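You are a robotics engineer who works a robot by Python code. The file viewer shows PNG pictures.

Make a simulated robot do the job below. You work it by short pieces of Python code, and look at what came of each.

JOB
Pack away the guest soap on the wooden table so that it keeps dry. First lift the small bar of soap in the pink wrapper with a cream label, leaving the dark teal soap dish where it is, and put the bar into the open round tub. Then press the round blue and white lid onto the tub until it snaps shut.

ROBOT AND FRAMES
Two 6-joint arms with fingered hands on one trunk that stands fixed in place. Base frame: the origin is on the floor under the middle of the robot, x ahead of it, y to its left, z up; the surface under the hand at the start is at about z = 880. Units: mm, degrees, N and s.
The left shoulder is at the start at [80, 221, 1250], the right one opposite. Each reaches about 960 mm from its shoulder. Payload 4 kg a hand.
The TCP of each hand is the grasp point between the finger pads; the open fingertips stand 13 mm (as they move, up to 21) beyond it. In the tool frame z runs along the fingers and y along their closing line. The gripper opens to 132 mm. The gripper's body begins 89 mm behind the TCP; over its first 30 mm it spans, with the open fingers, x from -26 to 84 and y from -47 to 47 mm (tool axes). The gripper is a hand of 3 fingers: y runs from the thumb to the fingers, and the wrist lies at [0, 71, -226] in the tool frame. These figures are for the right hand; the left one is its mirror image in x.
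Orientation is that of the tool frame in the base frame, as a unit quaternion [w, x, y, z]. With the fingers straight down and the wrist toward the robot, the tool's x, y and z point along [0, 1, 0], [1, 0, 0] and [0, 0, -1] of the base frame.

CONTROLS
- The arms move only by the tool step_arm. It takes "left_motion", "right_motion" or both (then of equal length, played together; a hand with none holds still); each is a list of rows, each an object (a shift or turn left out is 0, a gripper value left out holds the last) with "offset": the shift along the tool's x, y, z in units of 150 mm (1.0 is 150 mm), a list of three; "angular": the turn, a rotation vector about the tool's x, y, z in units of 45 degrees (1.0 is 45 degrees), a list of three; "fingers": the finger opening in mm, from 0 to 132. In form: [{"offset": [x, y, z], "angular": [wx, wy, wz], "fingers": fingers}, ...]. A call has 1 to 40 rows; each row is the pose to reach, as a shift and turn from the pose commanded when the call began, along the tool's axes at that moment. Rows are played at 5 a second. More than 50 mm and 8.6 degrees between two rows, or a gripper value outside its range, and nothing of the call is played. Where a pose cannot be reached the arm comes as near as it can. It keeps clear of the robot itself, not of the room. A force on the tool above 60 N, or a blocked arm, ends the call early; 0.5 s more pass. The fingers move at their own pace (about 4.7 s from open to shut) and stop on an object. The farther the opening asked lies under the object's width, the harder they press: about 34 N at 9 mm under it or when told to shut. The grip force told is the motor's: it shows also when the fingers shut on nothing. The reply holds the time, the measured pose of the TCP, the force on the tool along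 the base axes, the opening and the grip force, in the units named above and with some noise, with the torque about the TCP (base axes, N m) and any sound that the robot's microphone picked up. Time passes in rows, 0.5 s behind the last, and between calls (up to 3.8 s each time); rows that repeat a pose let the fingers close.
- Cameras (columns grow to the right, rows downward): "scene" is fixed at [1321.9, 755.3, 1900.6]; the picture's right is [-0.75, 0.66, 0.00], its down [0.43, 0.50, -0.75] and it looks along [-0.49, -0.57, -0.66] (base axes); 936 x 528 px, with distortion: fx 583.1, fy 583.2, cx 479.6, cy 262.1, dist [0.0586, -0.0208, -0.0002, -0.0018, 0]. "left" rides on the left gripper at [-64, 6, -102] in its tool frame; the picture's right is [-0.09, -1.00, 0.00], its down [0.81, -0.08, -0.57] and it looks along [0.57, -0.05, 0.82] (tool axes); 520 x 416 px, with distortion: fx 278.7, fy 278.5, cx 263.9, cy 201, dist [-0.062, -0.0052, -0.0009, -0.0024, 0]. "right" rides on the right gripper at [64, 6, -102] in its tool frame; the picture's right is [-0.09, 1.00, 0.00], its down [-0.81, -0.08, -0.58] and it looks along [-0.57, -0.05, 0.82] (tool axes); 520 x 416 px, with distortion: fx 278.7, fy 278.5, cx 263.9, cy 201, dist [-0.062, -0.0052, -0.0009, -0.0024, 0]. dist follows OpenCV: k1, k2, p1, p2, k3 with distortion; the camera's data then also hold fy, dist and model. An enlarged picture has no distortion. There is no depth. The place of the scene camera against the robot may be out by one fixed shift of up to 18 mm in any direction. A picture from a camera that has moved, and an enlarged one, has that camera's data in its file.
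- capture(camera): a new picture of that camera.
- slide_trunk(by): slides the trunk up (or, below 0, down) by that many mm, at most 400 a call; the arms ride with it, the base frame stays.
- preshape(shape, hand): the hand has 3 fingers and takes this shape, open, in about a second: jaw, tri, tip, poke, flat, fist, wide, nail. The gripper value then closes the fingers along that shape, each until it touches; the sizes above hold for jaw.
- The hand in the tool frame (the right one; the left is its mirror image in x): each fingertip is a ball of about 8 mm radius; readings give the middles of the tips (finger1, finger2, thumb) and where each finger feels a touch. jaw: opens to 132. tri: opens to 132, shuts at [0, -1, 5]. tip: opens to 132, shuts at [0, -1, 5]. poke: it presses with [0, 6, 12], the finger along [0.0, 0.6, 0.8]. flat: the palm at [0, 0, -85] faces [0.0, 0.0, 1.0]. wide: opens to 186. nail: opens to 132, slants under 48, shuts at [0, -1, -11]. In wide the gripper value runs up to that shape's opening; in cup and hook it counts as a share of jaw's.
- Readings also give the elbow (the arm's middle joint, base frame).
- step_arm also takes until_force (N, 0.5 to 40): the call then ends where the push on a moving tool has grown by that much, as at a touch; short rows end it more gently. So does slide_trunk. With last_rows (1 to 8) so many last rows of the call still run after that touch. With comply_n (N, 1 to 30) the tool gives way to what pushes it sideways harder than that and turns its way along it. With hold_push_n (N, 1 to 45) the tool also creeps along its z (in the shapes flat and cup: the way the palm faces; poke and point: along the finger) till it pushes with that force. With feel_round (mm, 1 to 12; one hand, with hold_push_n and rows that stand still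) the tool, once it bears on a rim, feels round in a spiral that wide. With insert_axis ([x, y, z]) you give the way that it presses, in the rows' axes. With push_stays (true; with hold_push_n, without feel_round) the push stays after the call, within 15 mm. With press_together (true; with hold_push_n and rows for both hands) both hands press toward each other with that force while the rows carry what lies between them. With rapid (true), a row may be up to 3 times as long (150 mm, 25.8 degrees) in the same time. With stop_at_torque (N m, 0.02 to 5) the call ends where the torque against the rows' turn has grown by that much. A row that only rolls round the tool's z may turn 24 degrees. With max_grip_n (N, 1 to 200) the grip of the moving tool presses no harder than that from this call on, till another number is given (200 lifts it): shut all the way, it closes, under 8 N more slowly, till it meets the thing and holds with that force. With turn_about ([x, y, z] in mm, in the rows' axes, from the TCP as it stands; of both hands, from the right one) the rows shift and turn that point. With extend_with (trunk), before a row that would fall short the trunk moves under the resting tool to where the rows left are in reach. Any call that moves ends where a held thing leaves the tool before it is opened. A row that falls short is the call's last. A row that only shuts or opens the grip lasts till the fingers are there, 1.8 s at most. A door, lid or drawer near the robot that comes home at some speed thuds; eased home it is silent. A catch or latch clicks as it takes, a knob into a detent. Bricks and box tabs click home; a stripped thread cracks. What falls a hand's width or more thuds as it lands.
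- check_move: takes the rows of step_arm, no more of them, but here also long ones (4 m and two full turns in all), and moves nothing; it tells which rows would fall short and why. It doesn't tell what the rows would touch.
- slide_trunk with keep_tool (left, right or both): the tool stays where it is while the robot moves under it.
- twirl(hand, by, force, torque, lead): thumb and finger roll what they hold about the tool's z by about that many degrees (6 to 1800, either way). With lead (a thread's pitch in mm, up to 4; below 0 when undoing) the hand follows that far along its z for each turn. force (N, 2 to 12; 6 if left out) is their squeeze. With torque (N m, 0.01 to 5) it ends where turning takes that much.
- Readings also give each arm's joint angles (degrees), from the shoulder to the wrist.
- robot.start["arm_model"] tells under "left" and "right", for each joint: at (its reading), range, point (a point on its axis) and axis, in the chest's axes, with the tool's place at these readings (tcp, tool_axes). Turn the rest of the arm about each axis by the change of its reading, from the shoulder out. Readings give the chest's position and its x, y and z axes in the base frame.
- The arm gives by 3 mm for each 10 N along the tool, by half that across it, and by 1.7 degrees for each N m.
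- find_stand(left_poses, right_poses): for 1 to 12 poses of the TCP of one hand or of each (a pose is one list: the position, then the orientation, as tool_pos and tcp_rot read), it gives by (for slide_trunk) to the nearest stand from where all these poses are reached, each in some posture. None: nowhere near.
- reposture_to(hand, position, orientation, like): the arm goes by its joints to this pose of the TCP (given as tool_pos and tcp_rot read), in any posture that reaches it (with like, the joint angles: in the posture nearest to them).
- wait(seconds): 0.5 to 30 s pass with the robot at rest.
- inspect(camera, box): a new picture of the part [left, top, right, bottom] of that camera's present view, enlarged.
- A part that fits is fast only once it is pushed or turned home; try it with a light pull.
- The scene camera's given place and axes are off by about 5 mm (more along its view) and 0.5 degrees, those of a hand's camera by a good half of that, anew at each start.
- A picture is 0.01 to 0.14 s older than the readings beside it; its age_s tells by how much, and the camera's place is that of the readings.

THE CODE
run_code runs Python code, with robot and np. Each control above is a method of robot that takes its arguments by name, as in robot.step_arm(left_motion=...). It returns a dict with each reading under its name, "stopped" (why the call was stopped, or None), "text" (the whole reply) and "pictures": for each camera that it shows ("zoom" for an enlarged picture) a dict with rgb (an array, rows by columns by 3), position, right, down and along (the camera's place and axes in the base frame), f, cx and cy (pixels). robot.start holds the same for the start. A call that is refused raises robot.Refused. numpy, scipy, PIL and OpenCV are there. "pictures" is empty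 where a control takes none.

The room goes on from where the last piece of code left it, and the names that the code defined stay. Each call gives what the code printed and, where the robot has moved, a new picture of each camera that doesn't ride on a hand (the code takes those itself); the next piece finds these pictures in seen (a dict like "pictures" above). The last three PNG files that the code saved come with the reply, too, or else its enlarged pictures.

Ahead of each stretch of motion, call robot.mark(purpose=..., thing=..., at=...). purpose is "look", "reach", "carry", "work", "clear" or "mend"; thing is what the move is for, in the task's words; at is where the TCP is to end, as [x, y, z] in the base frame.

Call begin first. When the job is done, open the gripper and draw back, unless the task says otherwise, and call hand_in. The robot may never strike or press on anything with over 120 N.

Request:
begin()

```text
The code runs in /workdir/runs/start0.
t: 0.0
left_tool_pos: [688.7, 442.9, 718.5]
left_tcp_rot: [0.104, 0.685, 0.686, 0.223]
left_wrist_force: [-0.3, 0.7, -0.2]
left_torque: [0.0, 0.02, -0.01]
left_gripper_width: 131.9
left_gripper_force: 0.0
left_shape: jaw
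left_fingertips: [[-11.4, 74.0, 4.9], [12.1, 73.9, 4.5], [0.0, -74.9, 4.4]]
left_joint angles: [17.8, 36.3, 0.0, 57.0, -12.6, -102.9, -16.2]
left_elbow: [317.4, 296.3, 969.9]
right_tool_pos: [244.7, -237.6, 1313.3]
right_tcp_rot: [0.0, 0.707, 0.707, -0.001]
right_wrist_force: [-0.2, 0.4, 0.1]
right_torque: [0.0, 0.01, 0.0]
right_gripper_width: 132.0
right_gripper_force: 0.1
right_shape: jaw
right_fingertips: [[12.2, 73.6, 4.7], [-12.6, 74.0, 4.6], [-0.7, -75.0, 4.3]]
right_joint angles: [3.9, 80.8, 0.0, 130.4, 2.7, 108.9, -2.2]
right_elbow: [454.2, -245.2, 1227.5]
trunk travel left (down, up): [-502.0, 338.0]
chest position: [3.1, 1.1, 1249.2]
chest axes: [[1.0, 0.0004, -0.0032], [-0.0004, 1.0, -0.0004], [0.0032, 0.0004, 1.0]]
at 0 s; pictures: scene
```

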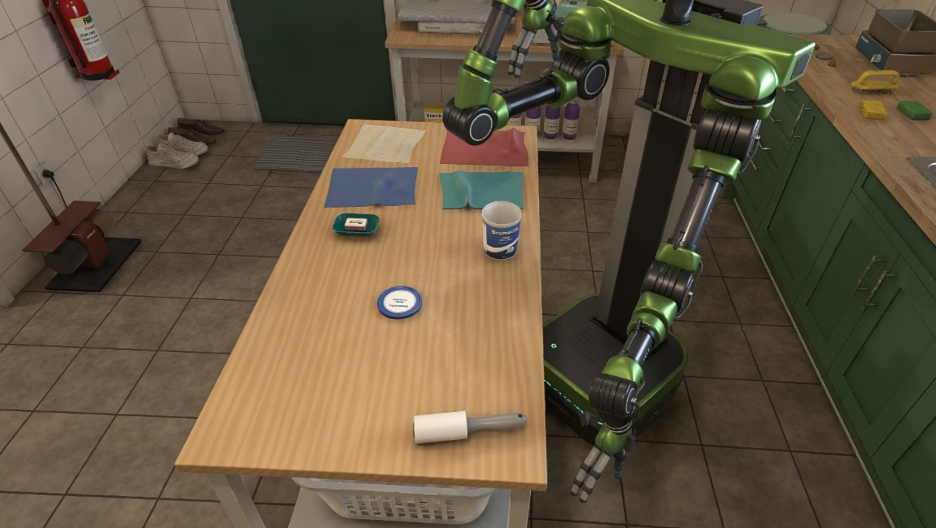

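```python
import numpy as np, cv2, json
from PIL import Image
s=robot.start
print(s.keys())
print({k:v for k,v in s['pictures']['scene'].items() if k!='rgb'})
print(json.dumps(s['arm_model'],default=str))
Z={}
for n,b in dict(soap=[320,200,392,250],tub=[455,190,550,270],lid=[364,277,436,327]).items():
    r=robot.inspect(camera='scene',box=b)
    p=r['pictures']['zoom']; Z[n]=p
    print(n,p['rgb'].shape,{k:v for k,v in p.items() if k!='rgb'})
    Image.fromarray(p['rgb']).save(n+'.png')
```

```text
dict_keys(['stopped', 'text', 't', 'left_tool_pos', 'left_tcp_rot', 'left_wrist_force', 'left_torque', 'left_gripper_width', 'left_gripper_force', 'left_shape', 'left_fingertips', 'left_joint angles', 'left_elbow', 'right_tool_pos', 'right_tcp_rot', 'right_wrist_force', 'right_torque', 'right_gripper_width', 'right_gripper_force', 'right_shape', 'right_fingertips', 'right_joint angles', 'right_elbow', 'trunk travel left (down, up)', 'chest position', 'chest axes', 'pictures', 'arm_model'])
{'position': array([1321.9,  755.3, 1900.6]), 'right': array([-0.7542,  0.6567,  0.    ]), 'down': array([ 0.4321,  0.4963, -0.753 ]), 'along': array([-0.4945, -0.5679, -0.658 ]), 'f': 583.1, 'cx': 479.6, 'cy': 262.1, 'fy': 583.2, 'dist': array([ 0.0586, -0.0208, -0.0002, -0.0018,  0.    ]), 'model': 'radial', 'age_s': 0.115}
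{"left": {"at": [17.79, 36.27, 0.0, 56.95, -12.63, -102.89, -16.21], "range": [[-107.0, 107.0], [-66.0, 124.0], [0.0, 0.0], [2.0, 147.0], [-164.0, 164.0], [-115.0, 115.0], [-172.0, 172.0]], "point": [[75.6, 220.3, 104.1], [76.0, 220.3, 0.5], [139.6, 240.7, -90.0], [317.2, 297.6, -278.6], [423.4, 331.6, -310.0], [644.4, 402.6, -296.2], [628.8, 413.2, -363.6]], "axis": [[-0.0032, -0.0004, 1.0], [0.3056, -0.9522, 0.0006], [0.0, 0.0, 0.0], [0.3056, -0.9522, 0.0006], [-0.9505, -0.3051, -0.0593], [0.3106, -0.9253, -0.2177], [0.2232, -0.1516, 0.9629]], "slides": [false, false, false, false, false, false, false], "tcp": [684.2, 442.5, -525.8], "tool_axes": [[-0.0404, 0.9855, 0.1645], [0.8895, -0.0396, 0.4551], [0.4551, 0.1647, -0.8751]]}, "right": {"at": [3.92, 80.81, 0.0, 130.44, 2.67, 108.93, -2.16], "range": [[-107.0, 107.0], [-66.0, 124.0], [0.0, 0.0], [2.0, 147.0], [-164.0, 164.0], [-115.0, 115.0], [-172.0, 172.0]], "point": [[75.6, -221.4, 103.9], [76.0, -221.3, 0.3], [186.8, -228.9, -17.3], [451.4, -247.0, -20.9], [426.8, -245.4, 92.2], [305.8, -237.2, 290.7], [261.1, -237.2, 236.8]], "axis": [[0.0032, 0.0004, -1.0], [-0.0683, -0.9977, -0.0006], [0.0, 0.0, 0.0], [-0.0683, -0.9977, -0.0006], [-0.5203, 0.0351, 0.8533], [-0.0286, -0.9993, 0.0237], [-0.6386, 0.0, -0.7695]], "slides": [false, false, false, false, false, false, false], "tcp": [236.3, -237.2, 64.7], "tool_axes": [[-0.0004, 1.0, 0.0004], [1.0, 0.0004, 0.0054], [0.0054, 0.0004, -1.0]]}}
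soap (526, 936, 3) {'position': array([1321.9,  755.3, 1900.6]), 'right': array([-0.7542,  0.6567,  0.    ]), 'down': array([ 0.4321,  0.4963, -0.753 ]), 'along': array([-0.4945, -0.5679, -0.658 ]), 'f': 6138.3, 'cx': 1762.9, 'cy': 651.9, 'age_s': 0.115}
tub (526, 936, 3) {'position': array([1321.9,  755.3, 1900.6]), 'right': array([-0.7542,  0.6567,  0.    ]), 'down': array([ 0.4321,  0.4963, -0.753 ]), 'along': array([-0.4945, -0.5679, -0.658 ]), 'f': 3838.8, 'cx': 317.2, 'cy': 473.8, 'age_s': 0.115}
lid (526, 936, 3) {'position': array([1321.9,  755.3, 1900.6]), 'right': array([-0.7542,  0.6567,  0.    ]), 'down': array([ 0.4321,  0.4963, -0.753 ]), 'along': array([-0.4945, -0.5679, -0.658 ]), 'f': 6138.3, 'cx': 1303.4, 'cy': -156.3, 'age_s': 0.115}
at 0 s; pictures: soap.png, tub.png, lid.png
```

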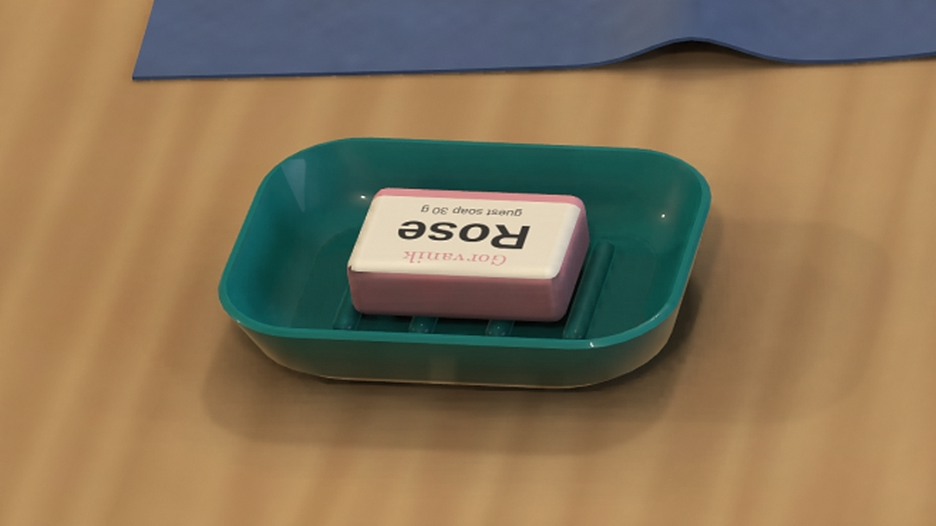

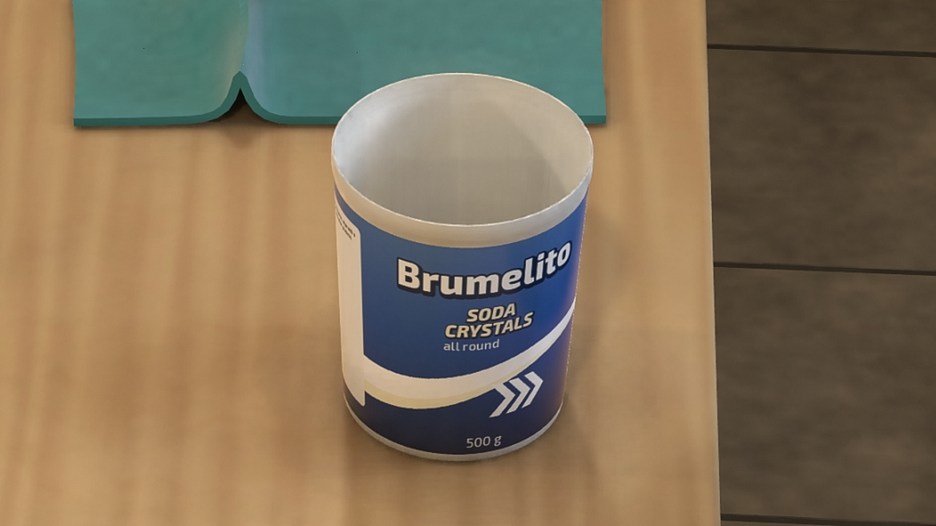

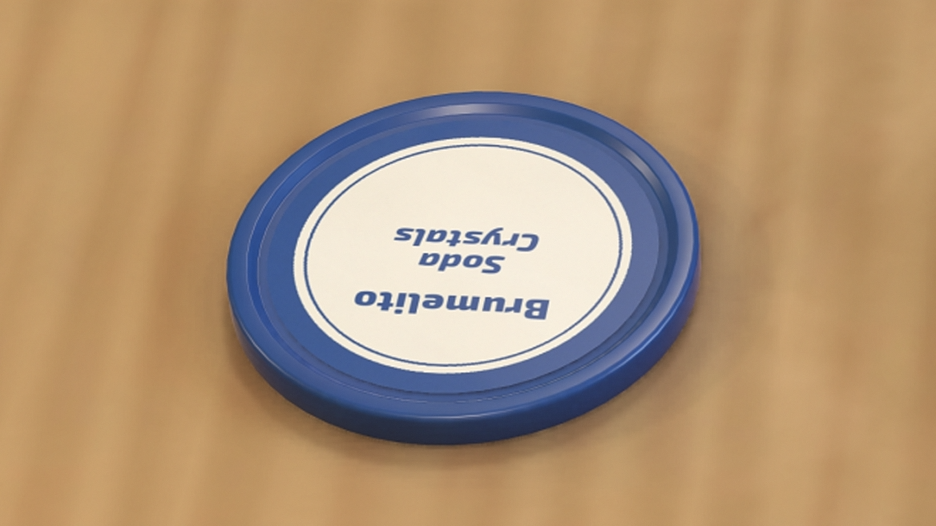

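```python
from scipy.spatial.transform import Rotation as Rot
def ray(p,uv):
    uv=np.array(uv,float).reshape(-1,2)
    K=np.array([[p['f'],0,p['cx']],[0,p.get('fy',p['f']),p['cy']],[0,0,1]])
    if p.get('dist') is not None:
        n=cv2.undistortPoints(uv.reshape(-1,1,2),K,np.array(p['dist'],float)).reshape(-1,2)
    else:
        n=(uv-[p['cx'],p['cy']])/[K[0,0],K[1,1]]
    d=n[:,:1]*np.array(p['right'])+n[:,1:]*np.array(p['down'])+np.array(p['along'])
    return d/np.linalg.norm(d,axis=1,keepdims=True)
def onz(p,uv,z):
    d=ray(p,uv); o=np.array(p['position'])
    return o+d*((z-o[2])/d[:,2:])
def proj(p,X):
    X=np.array(X,float).reshape(-1,3)-np.array(p['position'])
    c=np.stack([X@np.array(p['right']),X@np.array(p['down']),X@np.array(p['along'])],1)
    K=np.array([[p['f'],0,p['cx']],[0,p.get('fy',p['f']),p['cy']],[0,0,1]])
    d=np.array(p['dist'],float) if p.get('dist') is not None else np.zeros(5)
    return cv2.projectPoints(c,np.zeros(3),np.zeros(3),K,d)[0].reshape(-1,2)
np.set_printoptions(precision=1,suppress=True)
S0=s['pictures']['scene']
print('table',onz(S0,[[176,464],[547,484],[537,126],[348,120]],880))
print('soap top',onz(Z['soap'],[[347,270],[556,281],[585,198],[378,188]],902))
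print('dish',onz(Z['soap'],[[218,300],[660,335],[712,180],[300,142]],902))
print('lid',onz(Z['lid'],[[227,265],[699,245],[470,92],[455,420]],889))
print('tub base',onz(Z['tub'],[[344,390],[565,390],[455,461]],880))
for c in ['left','right']:
    p=robot.capture(camera=c)['pictures'][c]
    Z[c]=p
    print({k:v for k,v in p.items() if k!='rgb'})
    Image.fromarray(p['rgb']).resize((1040,832),Image.LANCZOS).save(c+'.png')
Image.fromarray(S0['rgb']).resize((1872,1056),Image.LANCZOS).save('scene.png')
```

```text
table [[ 1362.5   -64.9   880. ]
 [  869.    424.9   880. ]
 [  -92.2  -552.6   880. ]
 [  399.2 -1035.7   880. ]]
soap top [[ 754.2 -470.6  902. ]
 [ 714.9 -430.   902. ]
 [ 689.  -456.   902. ]
 [ 728.8 -496.6  902. ]]
dish [[ 786.8 -481.7  902. ]
 [ 706.9 -392.3  902. ]
 [ 658.6 -440.3  902. ]
 [ 733.8 -528.7  902. ]]
lid [[ 847.8 -169.8  889. ]
 [ 761.2 -103.1  889. ]
 [ 771.4 -180.7  889. ]
 [ 836.4  -94.4  889. ]]
tub base [[ 511.9 -158.1  880. ]
 [ 442.8  -97.9  880. ]
 [ 507.6  -94.8  880. ]]
{'position': array([651.9, 362.7, 800.3]), 'right': array([-0.9, -0.1, -0.5]), 'down': array([-0.4,  0.7,  0.6]), 'along': array([ 0.3,  0.7, -0.6]), 'f': 278.7, 'cx': 263.9, 'cy': 201.0, 'fy': 278.5, 'dist': array([-0.1, -0. , -0. , -0. ,  0. ]), 'model': 'radial', 'age_s': 0.11}
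{'position': array([ 250.7, -172.7, 1415. ]), 'right': array([ 1. , -0.1,  0. ]), 'down': array([-0.1, -0.8,  0.6]), 'along': array([-0.1, -0.6, -0.8]), 'f': 278.7, 'cx': 263.9, 'cy': 201.0, 'fy': 278.5, 'dist': array([-0.1, -0. , -0. , -0. ,  0. ]), 'model': 'radial', 'age_s': 0.121}
at 0 s; pictures: left.png, right.png, scene.png
```

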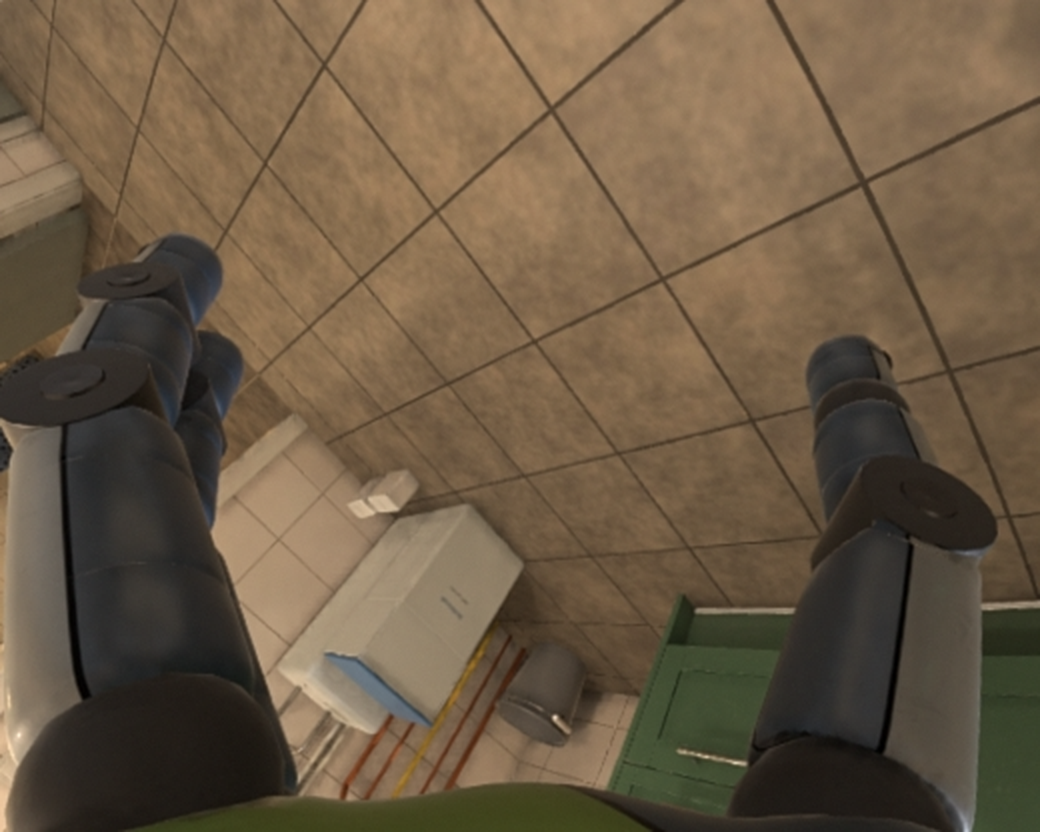

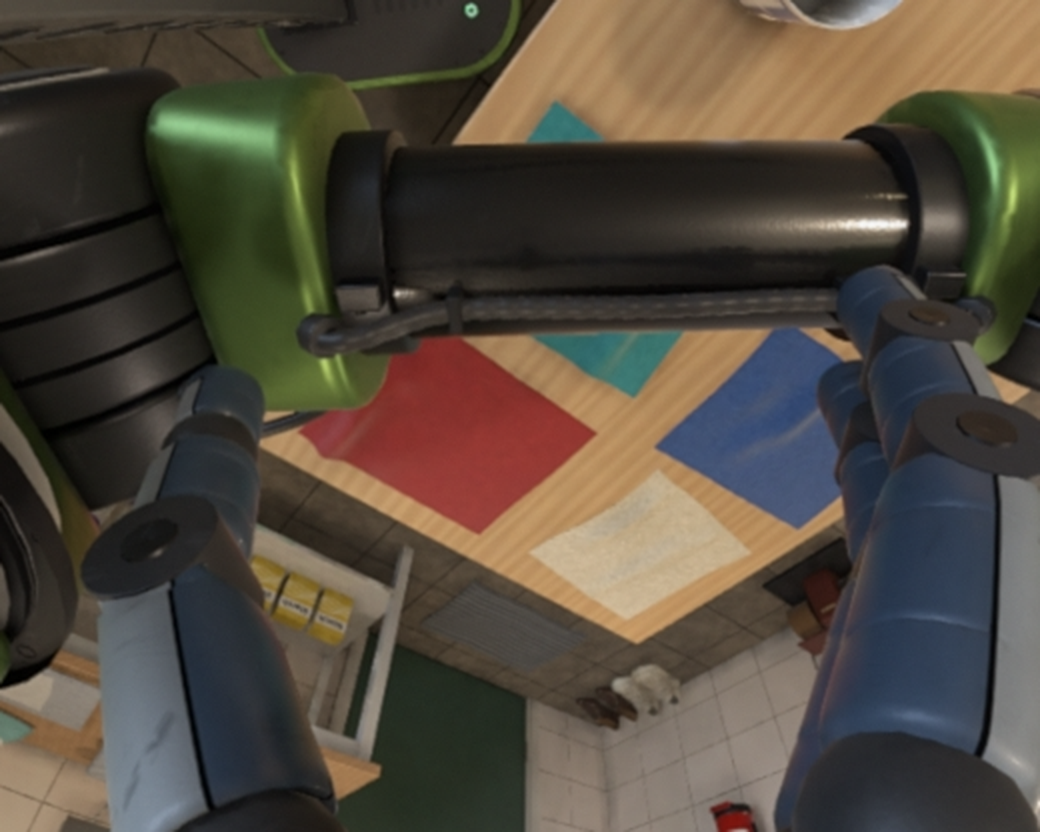

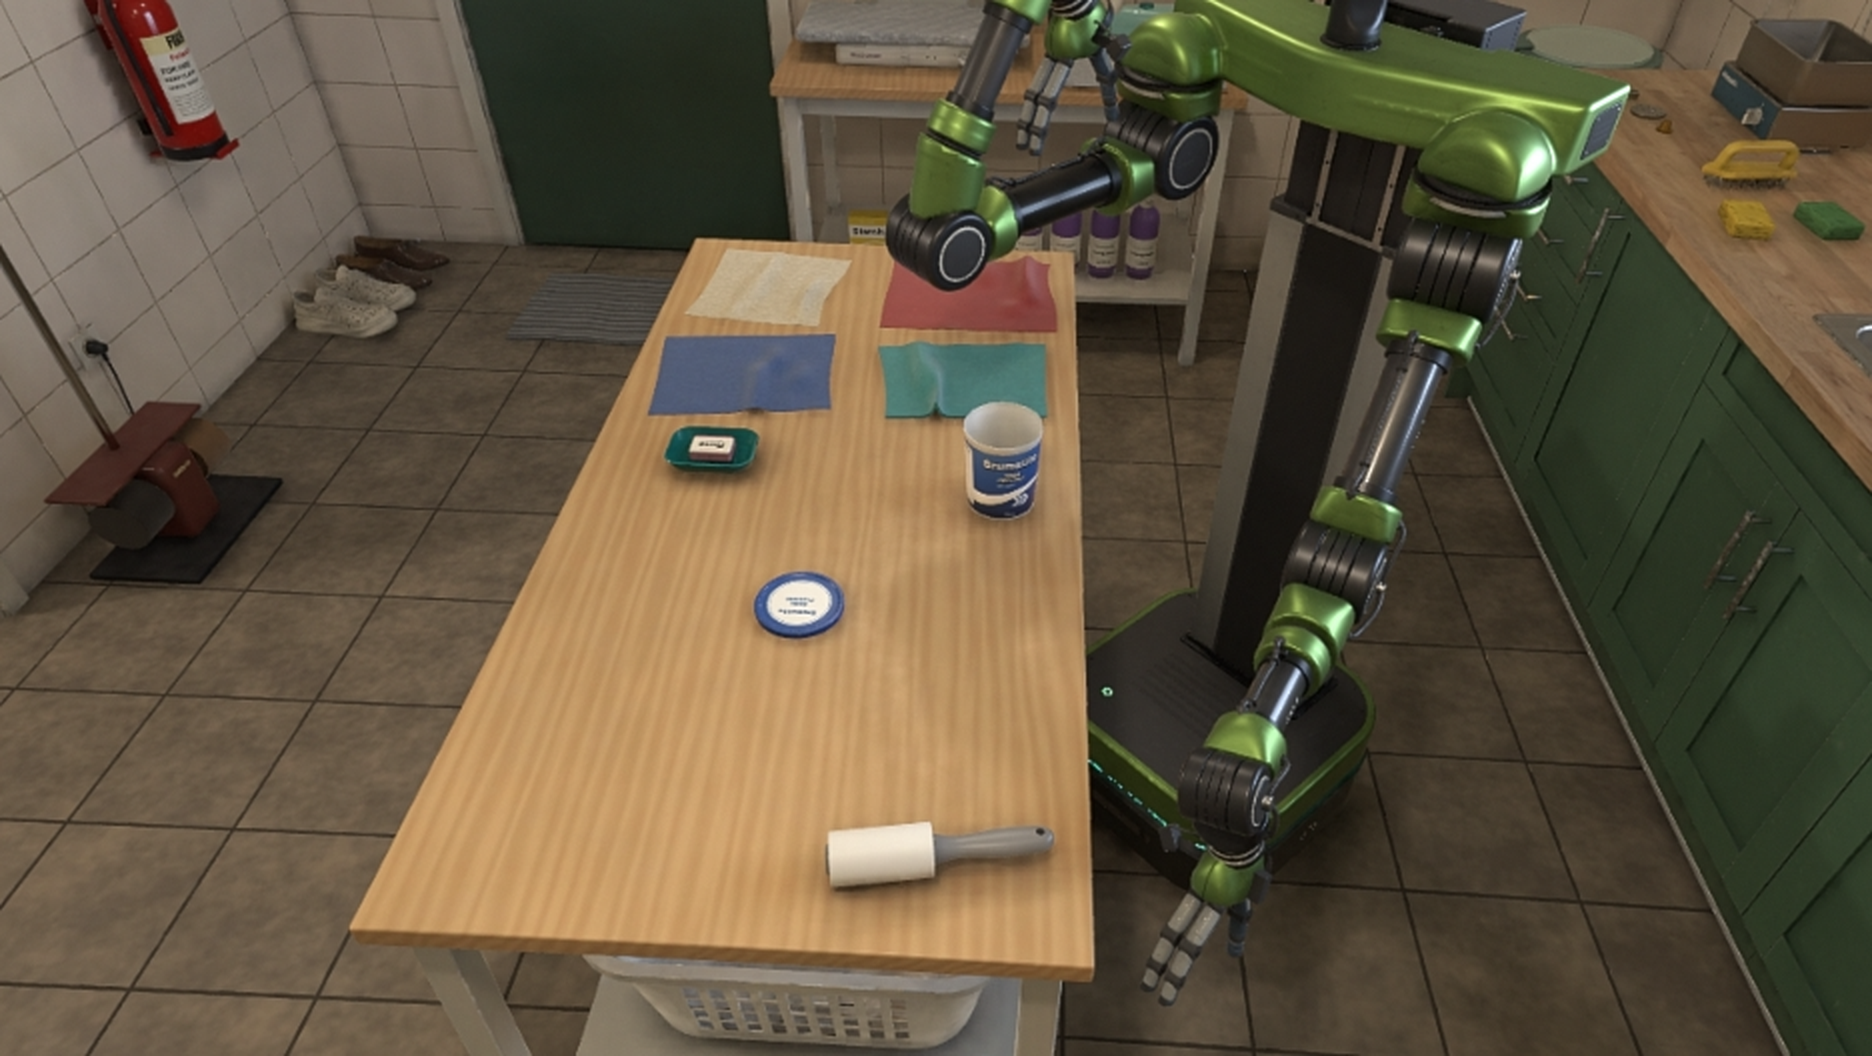

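```python
from scipy.optimize import least_squares
AM=s['arm_model']
def fk(q,hand='right',chest=None,full=False):
    m=AM[hand]; R=np.eye(3); t=np.zeros(3); pts=[]
    for i in range(7):
        a=np.array(m['axis'][i]); p=np.array(m['point'][i])
        pts.append(R@p+t)
        if np.linalg.norm(a)<.5: continue
        Ri=Rot.from_rotvec(a/np.linalg.norm(a)*np.radians(q[i]-m['at'][i])).as_matrix()
        t=t+R@(p-Ri@p); R=R@Ri
    P=R@np.array(m['tcp'])+t; A=R@np.array(m['tool_axes']).T
    c=np.array([3.1,1.1,1249.2]) if chest is None else np.array(chest)
    C=np.array(s['chest axes']).T
    if full: return C@P+c,C@A,np.array(pts)@C.T+c
    return C@P+c,C@A
def q2R(q): return Rot.from_quat([q[1],q[2],q[3],q[0]]).as_matrix()
def R2q(R):
    q=Rot.from_matrix(R).as_quat(); return [float(q[3]),float(q[0]),float(q[1]),float(q[2])]
def Rdown(yaw):
    a=np.radians(yaw); y=np.array([np.cos(a),np.sin(a),0]); z=np.array([0,0,-1.]); return np.stack([np.cross(y,z),y,z],1)
idx=[0,1,3,4,5,6]
def ik(P,R,q0,hand='right',chest=None):
    rg=np.array(AM[hand]['range'])[idx]
    def f(x):
        q=np.zeros(7); q[idx]=x; p,A=fk(q,hand,chest)
        return np.r_[p-P,200*Rot.from_matrix(A@R.T).as_rotvec()]
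    x0=np.clip(np.array(q0,float)[idx],rg[:,0]+.01,rg[:,1]-.01)
    r=least_squares(f,x0,bounds=(rg[:,0],rg[:,1]))
    q=np.zeros(7); q[idx]=r.x
    return q,np.linalg.norm(r.fun)
print(fk(s['right_joint angles'],full=True))
print(fk(s['left_joint angles'],'left',full=True))
rng=np.random.default_rng(0)
def allik(P,R,hand='right',chest=None,n=10):
    rg=np.array(AM[hand]['range']); out=[]
    for k in range(n):
        q0=rg[:,0]+rng.random(7)*(rg[:,1]-rg[:,0]); q0[:4]=[0,50,0,60]
        q,e=ik(np.array(P,float),R,q0,hand,chest)
        if e<1 and not any(np.abs(q-o).max()<3 for o in out): out.append(q)
    return out
for nm,P in dict(soap=[721,-463,897],tub=[477,-128,950],tubtop=[477,-128,1030],lid=[804,-137,893]).items():
    for yaw in range(-180,180,45):
        o=allik(P,Rdown(yaw),n=6)
        print(nm,yaw,[ (list(np.round(q).astype(int).tolist()), int(fk(q,full=True)[2][3][2])) for q in o])
```

```text
(array([ 239.7, -236. , 1313.4]), array([[-0.,  1.,  0.],
       [ 1.,  0.,  0.],
       [ 0.,  0., -1.]]), array([[  79.1, -220.2, 1352.9],
       [  79.2, -220.2, 1249.3],
       [ 189.9, -227.7, 1231.4],
       [ 454.5, -245.6, 1226.9],
       [ 430.4, -244. , 1340.1],
       [ 310.2, -235.8, 1539.1],
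       [ 265.3, -235.9, 1485.4]]))
(array([685.9, 443.8, 721.7]), array([[-0. ,  0.9,  0.5],
       [ 1. , -0. ,  0.2],
       [ 0.2,  0.5, -0.9]]), array([[  78.9,  221.5, 1353. ],
       [  79. ,  221.4, 1249.4],
       [ 142.4,  241.8, 1158.7],
       [ 319.4,  298.8,  969.6],
       [ 425.5,  332.9,  938. ],
       [ 646.5,  404. ,  951.4],
       [ 630.8,  414.5,  884. ]]))
soap -180 []
soap -135 [([26, 53, 0, 54, -142, 92, -65], 1055), ([26, 53, 0, 54, 38, -92, 115], 1055)]
soap -90 []
soap -45 []
soap 0 []
soap 45 []
soap 90 [([15, 54, 0, 53, -38, -94, -112], 1060), ([15, 54, 0, 53, 142, 94, 68], 1060)]
soap 135 [([18, 46, 0, 69, 163, 78, 25], 1015)]
tub -180 [([-16, 15, 0, 135, -11, -111, -172], 898)]
tub -135 [([-7, 17, 0, 133, 26, -114, 160], 900)]
tub -90 []
tub -45 []
tub 0 []
tub 45 []
tub 90 []
tub 135 []
tubtop -180 []
tubtop -135 []
tubtop -90 []
tubtop -45 []
tubtop 0 []
tubtop 45 []
tubtop 90 []
tubtop 135 []
lid -180 []
lid -135 [([-3, 57, 0, 47, -153, 74, -43], 1075), ([-3, 57, 0, 47, 27, -74, 137], 1075)]
lid -90 []
lid -45 []
lid 0 []
lid 45 []
lid 90 []
lid 135 [([-11, 60, 0, 40, -33, -77, -123], 1096)]
at 0 s; pictures: none, as the robot has not moved
```

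```python
seeds=[[0,40,0,80,0,-90,170],[0,40,0,80,0,-90,-170],[0,40,0,80,170,90,10],[0,40,0,80,-170,90,-10],[0,40,0,80,0,30,0],[0,40,0,80,90,60,-30],[0,40,0,80,-90,60,30],[0,40,0,80,0,-30,0],[0,40,0,80,50,-60,60],[0,40,0,80,-50,-60,-60]]
def allik(P,R,hand='right',chest=None):
    out=[]
    for q0 in seeds:
        q,e=ik(np.array(P,float),R,q0,hand,chest)
        if e<1 and not any(np.abs(q-o).max()<3 for o in out): out.append(q)
    return out
import time
t0=time.time()
for dz in [150,250]:
  ch=[3.1,1.1,1249.2+dz]
  for nm,P in dict(soap=[721,-463,897],tub=[477,-128,950],tubtop=[477,-128,1040],lid=[804,-137,893]).items():
    for yaw in [-180,-135,-90,0,45,90,135]:
        if nm in('soap','lid') and yaw in(-90,0,45): continue
        o=allik(P,Rdown(yaw),chest=ch)
        print(dz,nm,yaw,[ (list(np.round(q).astype(int).tolist()), int(fk(q,chest=ch,full=True)[2][3][2])) for q in o])
  print(time.time()-t0)
```

```text
150 soap -180 [([23, 42, 0, 51, 18, -56, 152], 1143), ([23, 42, 0, 51, -162, 56, -28], 1143)]
150 soap -135 [([26, 55, 0, 26, 40, -71, 98], 1215), ([26, 55, 0, 26, -140, 71, -82], 1215)]
150 soap 90 [([15, 65, 0, 6, 137, 65, 92], 1273), ([15, 58, 0, 19, -41, -71, -93], 1235), ([15, 58, 0, 19, 139, 71, 87], 1235)]
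150 soap 135 [([18, 42, 0, 50, -20, -57, -147], 1146), ([18, 42, 0, 50, 160, 57, 33], 1146)]
150 tub -180 [([-16, -1, 0, 124, -10, -84, -167], 1023)]
150 tub -135 [([-7, 0, 0, 122, 23, -89, 149], 1024), ([-7, 0, 0, 122, -157, 89, -31], 1024)]
150 tub -90 [([-3, 7, 0, 114, 44, -111, 113], 1032), ([-3, 7, 0, 114, -136, 111, -67], 1032)]
150 tub 0 []
150 tub 45 []
150 tub 90 []
150 tub 135 [([-22, 4, 0, 118, -37, -101, -127], 1028), ([-22, 4, 0, 118, 143, 101, 53], 1028)]
150 tubtop -180 [([-16, 8, 0, 131, -10, -100, -170], 1032)]
150 tubtop -135 [([-7, 9, 0, 130, 24, -104, 155], 1034), ([-7, 9, 0, 130, -156, 104, -25], 1034)]
150 tubtop -90 []
150 tubtop 0 []
150 tubtop 45 []
150 tubtop 90 []
150 tubtop 135 [([-22, 12, 0, 125, -40, -113, -137], 1040), ([-22, 12, 0, 125, 140, 113, 43], 1040)]
150 lid -180 [([-7, 55, 0, 25, -7, -40, -169], 1216)]
150 lid -135 []
150 lid 90 []
150 lid 135 []
5.23647403717041
250 soap -180 []
250 soap -135 []
250 soap 90 []
250 soap 135 []
250 tub -180 [([-16, -6, 0, 111, -11, -67, -163], 1122)]
250 tub -135 [([-7, -4, 0, 109, 24, -73, 142], 1122), ([-7, -4, 0, 109, -156, 73, -38], 1122)]
250 tub -90 [([-3, 3, 0, 101, 41, -99, 102], 1126), ([-3, 3, 0, 101, -139, 99, -78], 1126)]
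250 tub 0 []
250 tub 45 []
250 tub 90 [([-22, 8, 0, 96, 139, 115, 98], 1132), ([-22, 8, 0, 96, -41, -115, -82], 1132)]
250 tub 135 [([-22, 0, 0, 105, -36, -88, -117], 1124), ([-22, 0, 0, 105, 144, 88, 63], 1124)]
250 tubtop -180 [([-16, -2, 0, 123, -10, -82, -166], 1123)]
250 tubtop -135 [([-7, 0, 0, 121, 23, -87, 148], 1124), ([-7, 0, 0, 121, -157, 87, -32], 1124)]
250 tubtop -90 [([-3, 7, 0, 113, 43, -110, 112], 1131), ([-3, 7, 0, 113, -137, 110, -68], 1131)]
250 tubtop 0 []
250 tubtop 45 []
250 tubtop 90 []
250 tubtop 135 [([-22, 3, 0, 117, -37, -100, -126], 1127), ([-22, 3, 0, 117, 143, 100, 54], 1127)]
250 lid -180 []
250 lid -135 []
250 lid 90 []
250 lid 135 []
10.726478576660156
at 0 s; pictures: none, as the robot has not moved
```

```python
def tri(obs):
    A=np.zeros((3,3)); b=np.zeros(3); L=[]
    for p,uv in obs:
        d=ray(p,uv)[0]; o=np.array(p['position']); M=np.eye(3)-np.outer(d,d); A+=M; b+=M@o; L.append((M,o))
    X=np.linalg.solve(A,b); return X,[round(float(np.linalg.norm(M@(X-o))),1) for M,o in L]
h=lambda u,v:[(u+.5)/2-.5,(v+.5)/2-.5]
for nm,a,b in [('tablecorner',(696,239),(638,642)),('blue',(835,335),(656,447)),('blue2',(666,337),(799,529)),('red',(880,328),(596,434)),('teal',(879,346),(635,397)),('teal2',(1047,416),(556,101)),('cream',(820,325),(659,471)),('cream2',(686,316),(750,552))]:
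    print(nm,tri([(S0,h(*a)),(Z['right'],h(*b))]),onz(S0,h(*a),880),onz(Z['right'],h(*b),880))
def circ(c,r,z,n=360):
    a=np.linspace(0,2*np.pi,n,endpoint=False); return np.stack([c[0]+r*np.cos(a),c[1]+r*np.sin(a),np.full(n,z)],1)
def fitc(P):
    P=np.array(P)[:,:2]; r=least_squares(lambda x:np.linalg.norm(P-x[:2],axis=1)-x[2],np.r_[P.mean(0),50]); return r.x,np.abs(r.fun).max()
rim=[[331,148],[345,112],[390,84],[460,72],[530,85],[575,115],[594,152],[580,188],[530,216],[465,225],[400,215],[350,186]]
base=[[346,402],[362,428],[400,451],[455,461],[510,451],[545,430],[562,405]]
print('base',fitc(onz(Z['tub'],base,880)))
for z in [980,990,1000,1010,1020]: print(z,fitc(onz(Z['tub'],rim,z)))
for n,b in dict(lh=[545,390,665,510],rh=[480,0,600,85]).items():
    p=robot.inspect(camera='scene',box=b)['pictures']['zoom']; Z[n]=p
    im=p['rgb'].copy(); hd='left' if n=='lh' else 'right'
    R=q2R(s[hd+'_tcp_rot']); P=np.array(s[hd+'_tool_pos'])
    for uv in proj(p,P+np.array(s[hd+'_fingertips'])@R.T): cv2.circle(im,tuple(int(round(x)) for x in uv),4,(255,0,0),-1)
    Image.fromarray(im).save(n+'.png')
```

```text
tablecorner (array([  364.1, -1108.4,   848.6]), [5.9, 5.9]) [[  396.9 -1041.3   880. ]] [[  359.  -1067.4   880. ]]
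blue (array([ 374.8, -651.3,  852.9]), [1.3, 1.3]) [[ 399.7 -613.   880. ]] [[ 369.4 -629.7  880. ]]
blue2 (array([ 594.1, -823.4,  859.2]), [3.6, 3.6]) [[ 610.1 -785.6  880. ]] [[ 583.5 -804.3  880. ]]
red (array([ 297.3, -628.5,  845.5]), [0.9, 0.9]) [[ 331. -582.  880.]] [[ 294.8 -601.8  880. ]]
teal (array([ 345.5, -567. ,  858.2]), [0.6, 0.6]) [[ 365.9 -540.2  880. ]] [[ 341.5 -550.9  880. ]]
teal2 (array([ 273.7, -239.3,  861. ]), [5.2, 5.2]) [[ 295.5 -225.6  880. ]] [[ 269.8 -233.2  880. ]]
cream (array([ 379.2, -688.3,  857.8]), [2.4, 2.4]) [[ 400.1 -653.8  880. ]] [[ 375.  -670.7  880. ]]
cream2 (array([ 529.1, -871.7,  853.5]), [5.4, 5.4]) [[ 551.7 -820.8  880. ]] [[ 518.7 -847.   880. ]]
base (array([ 477.1, -128.9,   45.5]), np.float64(0.2761917802632041))
980 (array([ 454.2, -152. ,   52.5]), np.float64(1.2066510178423968))
990 (array([ 463.7, -142.1,   51.9]), np.float64(1.1935437932862172))
1000 (array([ 473.1, -132.3,   51.3]), np.float64(1.180436571378472))
1010 (array([ 482.5, -122.4,   50.8]), np.float64(1.1673293451563467))
1020 (array([ 491.9, -112.6,   50.2]), np.float64(1.1542221223217197))
at 0 s; pictures: lh.png, rh.png
```

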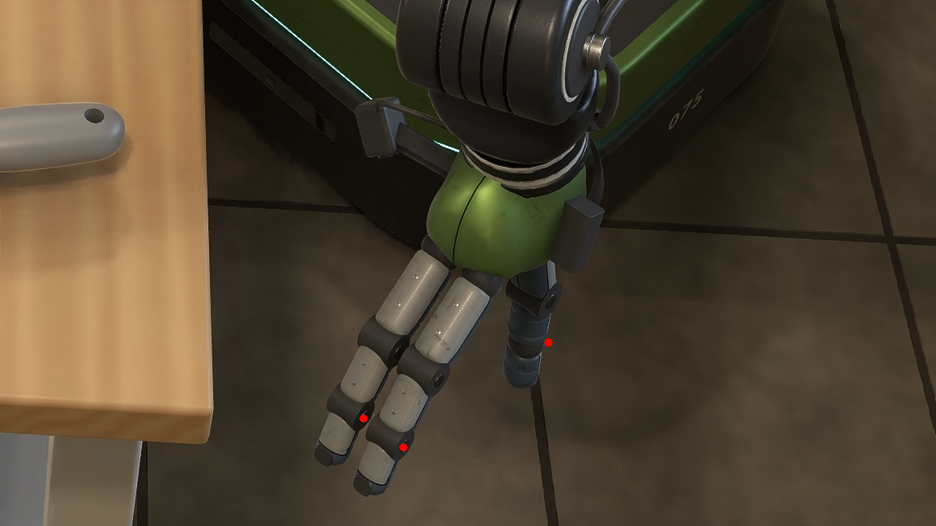

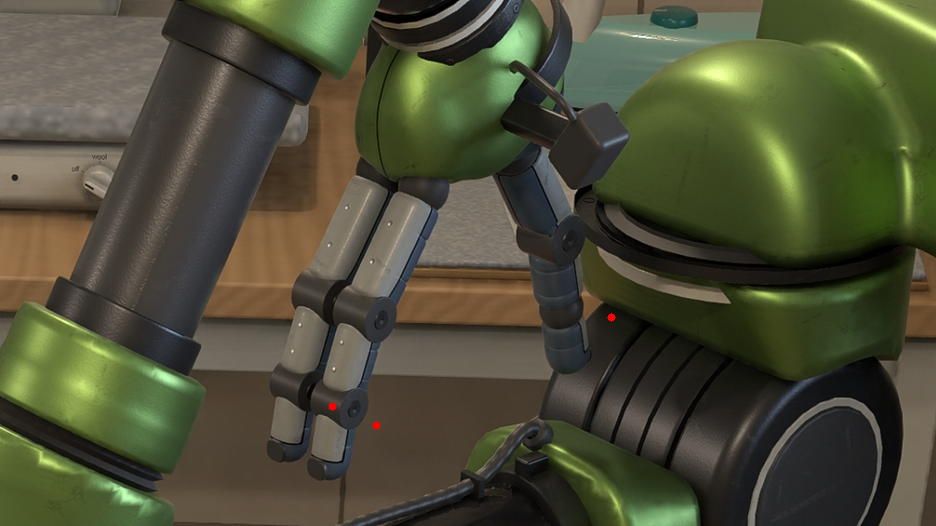

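```python
def corr(p,x):
    # x: shift (camera axes) and rotation (camera axes, deg)
    A=np.stack([p['right'],p['down'],p['along']],1); U,_,V=np.linalg.svd(A); A=U@V
    B=A@Rot.from_rotvec(np.radians(x[3:6])).as_matrix()
    q=dict(p); q.update(position=np.array(p['position'])+A@x[:3],right=B[:,0],down=B[:,1],along=B[:,2]); return q
def tips(r,hd='right'): return np.array(r[hd+'_tool_pos'])+np.array(r[hd+'_fingertips'])@q2R(r[hd+'_tcp_rot']).T
known=[(Z['lh'],tips(s,'left'),[[332,449],[371,479],[521,372]]),(Z['rh'],tips(s),[[329,459],[287,442],[568,353]])]
pairs=[((696,239),(638,642)),((835,335),(656,447)),((666,337),(799,529)),((880,328),(596,434)),((879,346),(635,397)),((1047,416),(556,101)),((820,325),(659,471)),((686,316),(750,552))]
def res(x):
    xs,xh,zt=x[:6],x[6:12],x[12]; o=[xs[:3]/11,xs[3:]/.4,xh[:3]/2.5,xh[3:]/.3,[(zt-880)/10]]
    for p,X,uv in known: o.append(((proj(corr(p,xs),X)-uv)/4).ravel())
    for a,b in pairs:
        o.append((onz(corr(S0,xs),h(*a),zt+1)-onz(corr(Z['right'],xh),h(*b),zt+1))[0,:2]/4)
    return np.concatenate(o)
r=least_squares(res,np.r_[np.zeros(12),880]); print(np.round(r.x,2).tolist(),r.fun)
XS=r.x[:6]; XH=np.zeros(6); ZT=r.x[12]
print('sd',np.sqrt(np.diag(np.linalg.inv(r.jac.T@r.jac))))
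print('base',fitc(onz(corr(Z['tub'],XS),base,ZT)))
for z in [115,120,125,130]: print(z,fitc(onz(corr(Z['tub'],XS),rim,ZT+z)))
sp=onz(corr(Z['soap'],XS),[[347,270],[556,281],[585,198],[378,188]],ZT+22);print('soap top',sp,sp.mean(0))
print('lid',fitc(onz(corr(Z['lid'],XS),[[227,265],[699,245],[470,92],[455,420]],ZT+9)))
```

```text
[13.35, -4.66, 3.63, 0.38, 0.14, 0.12, -0.87, -1.14, -0.15, 0.07, 0.03, -0.23, 881.9] [ 1.2 -0.4  0.3  1.   0.4  0.3 -0.3 -0.5 -0.1  0.2  0.1 -0.8  0.2  0.1
  0.   0.4 -0.1 -0.2 -0.1  0.5  0.5 -0.1 -0.1 -0.2 -0.1  0.7 -0.5  0.
  0.2 -0.2 -0.6  1.2  1.2 -1.4 -0.9 -0.5  0.1 -1.4 -0.   1.   1.1]
sd [5.9 6.1 2.3 0.2 0.2 0.1 2.3 2.2 2.4 0.2 0.2 0.2 3.2]
base (array([ 450. , -133. ,   45.8]), np.float64(0.28877975156412106))
115 (array([ 440.5, -141.9,   52.3]), np.float64(1.0804869023564692))
120 (array([ 445.3, -137. ,   52. ]), np.float64(1.0745161924766293))
125 (array([ 450.1, -132. ,   51.7]), np.float64(1.0685454831298529))
130 (array([ 454.9, -127. ,   51.4]), np.float64(1.0625747740634353))
soap top [[ 727.4 -479.1  903.9]
 [ 687.9 -438.   903.9]
 [ 661.6 -464.4  903.9]
 [ 701.6 -505.5  903.9]] [ 694.6 -471.8  903.9]
lid (array([ 779.4, -141.7,   54.8]), np.float64(0.15110522855459152))
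at 0 s; pictures: none, as the robot has not moved
```

```python
qs=[20,50,0,40,-145,75,-60]
for dz in [130,160,180]:
    ch=[8.1,1.1,1249.2+dz]
    for nm,P,yaw in [('soap',[695,-472,900],-135),('tubtop',[450,-133,1070],-135),('tubtop',[450,-133,1110],-135),('tubtop',[450,-133,1070],-120),('tub',[450,-133,940],-135),('lid',[779,-142,893],-135),('lid',[779,-142,893],-145)]:
        q,e=ik(np.array(P,float),Rdown(yaw),qs,chest=ch); print(dz,nm,P,yaw,q,round(e,1),fk(q,chest=ch,full=True)[2][3])
ch=[8.1,1.1,1249.2+160]
q0=np.array(s['right_joint angles']); q1,e=ik(np.array([695,-472,1010.]),Rdown(-135),qs,chest=ch)
for u in np.linspace(0,1,11):
    q=q0+(q1-q0)*u; P,R,pts=fk(q,chest=ch,full=True); print(q,P,np.round(R[:,2],2).tolist(),pts[5])
print(robot.find_stand(right_poses=[P+R2q(Rdown(-135)) for P in [[695,-472,900],[450,-133,1090],[450,-133,940],[779,-142,893]]])['text'])
```

```text
130 soap [695, -472, 900] -135 [  28.3   45.3    0.    48.2 -141.6   82.1  -74.8] 0.0 [ 342.4 -359.2 1142.6]
130 tubtop [450, -133, 1070] -135 [  -6.7   11.6    0.   138.1 -154.2  114.   -20. ] 0.0 [ 195.9 -207.  1019.7]
130 tubtop [450, -133, 1110] -135 [  -5.8   14.3    0.   141.1 -152.1  115.   -17.4] 18.1 [ 212.9 -207.  1025.4]
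130 tubtop [450, -133, 1070] -120 [  -4.1   11.4    0.   136.5 -143.3  115.   -29.7] 9.1 [ 195.1 -212.2 1019.3]
130 tub [450, -133, 940] -135 [  -6.7   -3.5    0.   128.1 -156.5   91.1  -30.7] 0.0 [  99.  -218.4 1002.8]
130 lid [779, -142, 893] -135 [  -2.5   47.8    0.    42.3 -150.5   61.8  -50. ] 0.0 [ 387.3 -206.9 1155.8]
130 lid [779, -142, 893] -145 [  -3.4   45.7    0.    46.3 -156.7   58.6  -37.9] 0.0 [ 378.6 -202.8 1144.7]
160 soap [695, -472, 900] -135 [  28.3   46.1    0.    41.6 -140.9   77.6  -78.5] 0.0 [ 345.5 -360.8 1176.9]
160 tubtop [450, -133, 1070] -135 [  -6.7    7.3    0.   136.5 -155.1  108.6  -22.7] 0.0 [ 168.9 -210.2 1042.2]
160 tubtop [450, -133, 1110] -135 [  -6.6   12.7    0.   138.7 -153.8  115.   -19.2] 2.2 [ 202.7 -206.4 1051.9]
160 tubtop [450, -133, 1070] -120 [  -4.5    9.     0.   134.2 -144.8  113.2  -32.6] 0.0 [ 179.8 -212.7 1044.9]
160 tub [450, -133, 940] -135 [  -6.7   -5.7    0.   124.8 -156.5   86.1  -32.9] 0.0 [  84.9 -220.1 1032.5]
160 lid [779, -142, 893] -135 [  -2.5   49.6    0.    34.  -148.5   56.1  -54. ] 0.0 [ 393.9 -206.6 1195. ]
160 lid [779, -142, 893] -145 [  -3.4   46.9    0.    39.1 -155.1   53.1  -40.8] 0.0 [ 383.3 -202.5 1180.7]
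180 soap [695, -472, 900] -135 [  28.3   47.4    0.    35.8 -140.2   74.1  -81.5] 0.0 [ 350.  -363.2 1203.6]
180 tubtop [450, -133, 1070] -135 [  -6.7    4.7    0.   135.2 -155.6  105.1  -24.4] 0.0 [ 152.2 -212.2 1058.7]
180 tubtop [450, -133, 1110] -135 [  -6.7   10.1    0.   137.6 -154.5  112.2  -21. ] 0.0 [ 186.7 -208.1 1066.9]
180 tubtop [450, -133, 1070] -120 [  -4.5    6.4    0.   132.9 -145.7  110.1  -34.9] 0.0 [ 163.8 -213.9 1061. ]
180 tub [450, -133, 940] -135 [  -6.7   -6.8    0.   122.4 -156.3   82.8  -34.3] 0.0 [  77.3 -221.  1052.5]
180 lid [779, -142, 893] -135 [  -2.5   52.3    0.    25.1 -146.    51.   -58.1] 0.0 [ 403.9 -206.2 1230.3]
180 lid [779, -142, 893] -145 [  -3.4   48.6    0.    32.4 -153.3   48.7  -43.6] 0.0 [ 389.9 -202.1 1209.6]
[  3.9  80.8   0.  130.4   2.7 108.9  -2.2] [ 244.7 -236.  1473.4] [0.0, 0.0, -1.0] [ 315.2 -235.8 1699.1]
[  6.3  77.4   0.  123.3 -11.8 107.2  -8.7] [ 266.6 -189.5 1495.1] [-0.16, 0.23, -0.96] [ 371.4 -252.  1697.7]
[  8.8  73.9   0.  116.2 -26.2 105.5 -15.2] [ 315.8 -150.7 1517. ] [-0.23, 0.44, -0.87] [ 428.1 -273.1 1685.3]
[ 11.2  70.5   0.  109.1 -40.7 103.8 -21.7] [ 389.9 -127.3 1528.3] [-0.19, 0.62, -0.76] [ 482.8 -299.1 1661.5]
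[ 13.7  67.    0.  102.1 -55.2 102.1 -28.2] [ 480.6 -125.1 1519.4] [-0.07, 0.73, -0.68] [ 533.2 -329.2 1626.6]
[ 16.1  63.6   0.   95.  -69.6 100.4 -34.7] [ 575.4 -146.8 1483.9] [0.08, 0.75, -0.65] [ 577.2 -362.3 1581.1]
[ 18.5  60.2   0.   87.9 -84.1  98.7 -41.2] [ 659.9 -191.1 1420.1] [0.21, 0.69, -0.69] [ 612.7 -397.3 1525.7]
[ 21.   56.7   0.   80.8 -98.6  97.  -47.7] [ 720.7 -253.2 1331.6] [0.29, 0.56, -0.77] [ 638.2 -432.5 1461.8]
[  23.4   53.3    0.    73.7 -113.    95.3  -54.1] [ 748.4 -326.1 1226.5] [0.28, 0.39, -0.88] [ 652.5 -466.2 1391. ]
[  25.9   49.8    0.    66.6 -127.5   93.6  -60.6] [ 739.1 -401.4 1115.6] [0.18, 0.19, -0.97] [ 654.8 -496.7 1314.9]
[  28.3   46.4    0.    59.6 -142.    91.9  -67.1] [ 695. -472. 1010.] [-0.0, 0.0, -1.0] [ 645.  -522.1 1235.6]
by: None
at 0 s; pictures: scene
```

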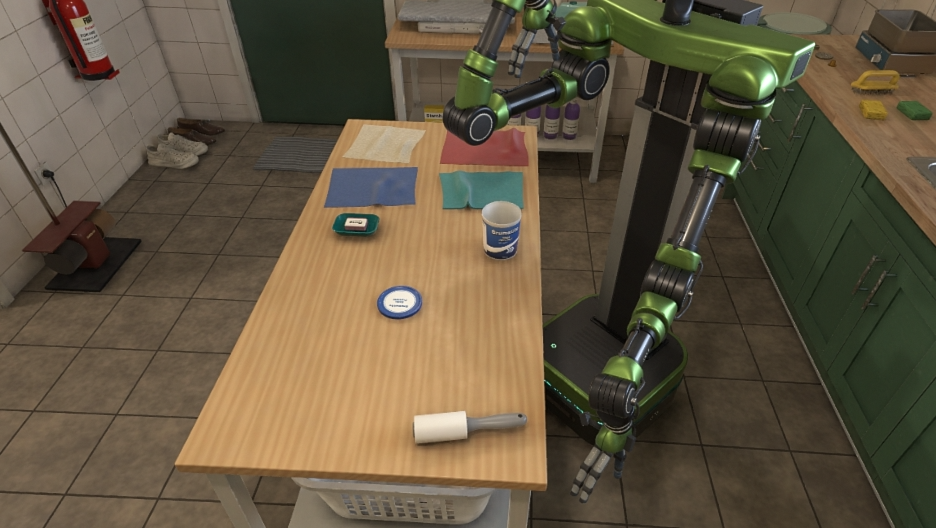

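```python
for yaw in [-135,-150,180,135]:
  for P in [[695,-472,900],[450,-133,1090],[450,-133,1050],[450,-133,940],[779,-142,893]]:
    t0=time.time()
    print(yaw,P,robot.find_stand(right_poses=[P+R2q(Rdown(yaw))])['text'],round(time.time()-t0,1))
```

```text
-135 [695, -472, 900] by: -100.0 0.1
-135 [450, -133, 1090] by: 200.0 0.1
-135 [450, -133, 1050] by: 100.0 0.1
-135 [450, -133, 940] by: 0.0 0.1
-135 [779, -142, 893] by: -100.0 0.1
-150 [695, -472, 900] by: -100.0 0.1
-150 [450, -133, 1090] by: 200.0 0.1
-150 [450, -133, 1050] by: 100.0 0.1
-150 [450, -133, 940] by: 0.0 0.1
-150 [779, -142, 893] by: -100.0 0.1
180 [695, -472, 900] by: -100.0 0.1
180 [450, -133, 1090] by: 200.0 0.1
180 [450, -133, 1050] by: 100.0 0.1
180 [450, -133, 940] by: 0.0 0.1
180 [779, -142, 893] by: 0.0 0.1
135 [695, -472, 900] by: -100.0 0.1
135 [450, -133, 1090] by: 200.0 0.1
135 [450, -133, 1050] by: 200.0 0.1
135 [450, -133, 940] by: 100.0 0.1
135 [779, -142, 893] by: -100.0 0.1
at 0 s; pictures: scene
```

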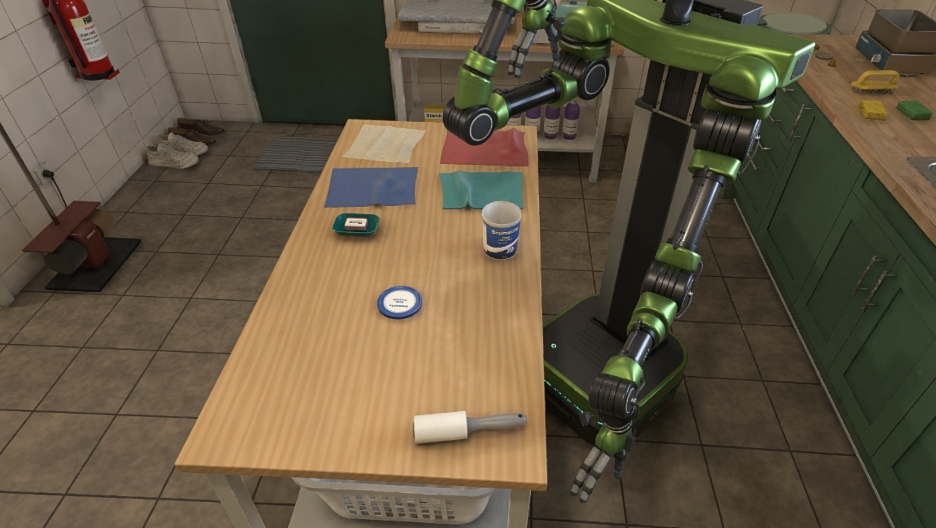

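```python
from scipy.spatial.transform import Slerp
CMD=[np.array(s['right_tool_pos'],float),q2R(s['right_tcp_rot'])]
def mkrows(poses,base=None):
    P0,R0=base or CMD; rows=[]
    for ps in poses:
        r={'offset':(R0.T@(np.array(ps[0])-P0)/150).tolist(),'angular':(np.degrees(Rot.from_matrix(R0.T@ps[1]).as_rotvec())/45).tolist()}
        if len(ps)>2 and ps[2] is not None: r['fingers']=float(ps[2])
        rows.append(r)
    return rows
def steps(poses,base=None):
    pr=base or CMD; o=[]
    for ps in poses:
        o.append((np.linalg.norm(ps[0]-pr[0]),np.degrees(Rot.from_matrix(pr[1].T@ps[1]).magnitude()))); pr=ps
    return np.array(o)
for DZ in [100,160]:
    ch=[8.1,1.1,1249.2+DZ]
    q1,e=ik(np.array([695,-472,1010.]),Rdown(-135),qs,chest=ch)
    path=[fk(q0+(q1-q0)*u,chest=ch) for u in np.linspace(0,1,13)[1:]]
    path+=[(np.array(P,float),Rdown(y)) for P,y in [([695,-472,900],-135),([695,-472,1000],-135),([450,-133,1060],-135),([450,-133,940],-135),([450,-133,1060],-135),([779,-142,990],-140),([779,-142,890],-140)]]
    path=[(P-[0,0,DZ],R) for P,R in path]
    print(DZ,robot.check_move(right_motion=mkrows(path))['text'])
```

```text
100 right hand would fall short: row 15, 17 (row 15: joint 5 at its end (1 is at the shoulder); short by 59.0 mm and 0.0 degrees; another posture of the arm reaches the last pose; with extend_with the robot looks for a place from which the rows are in reach)
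right fingertips at the last pose, as now bent (base frame): [[729.0, -197.0, 786.0], [714.0, -179.0, 786.0], [836.0, -92.0, 787.0]]
160 every row is in reach
right fingertips at the last pose, as now bent (base frame): [[729.0, -197.0, 726.0], [714.0, -178.0, 726.0], [836.0, -92.0, 727.0]]
at 0 s; pictures: scene
```

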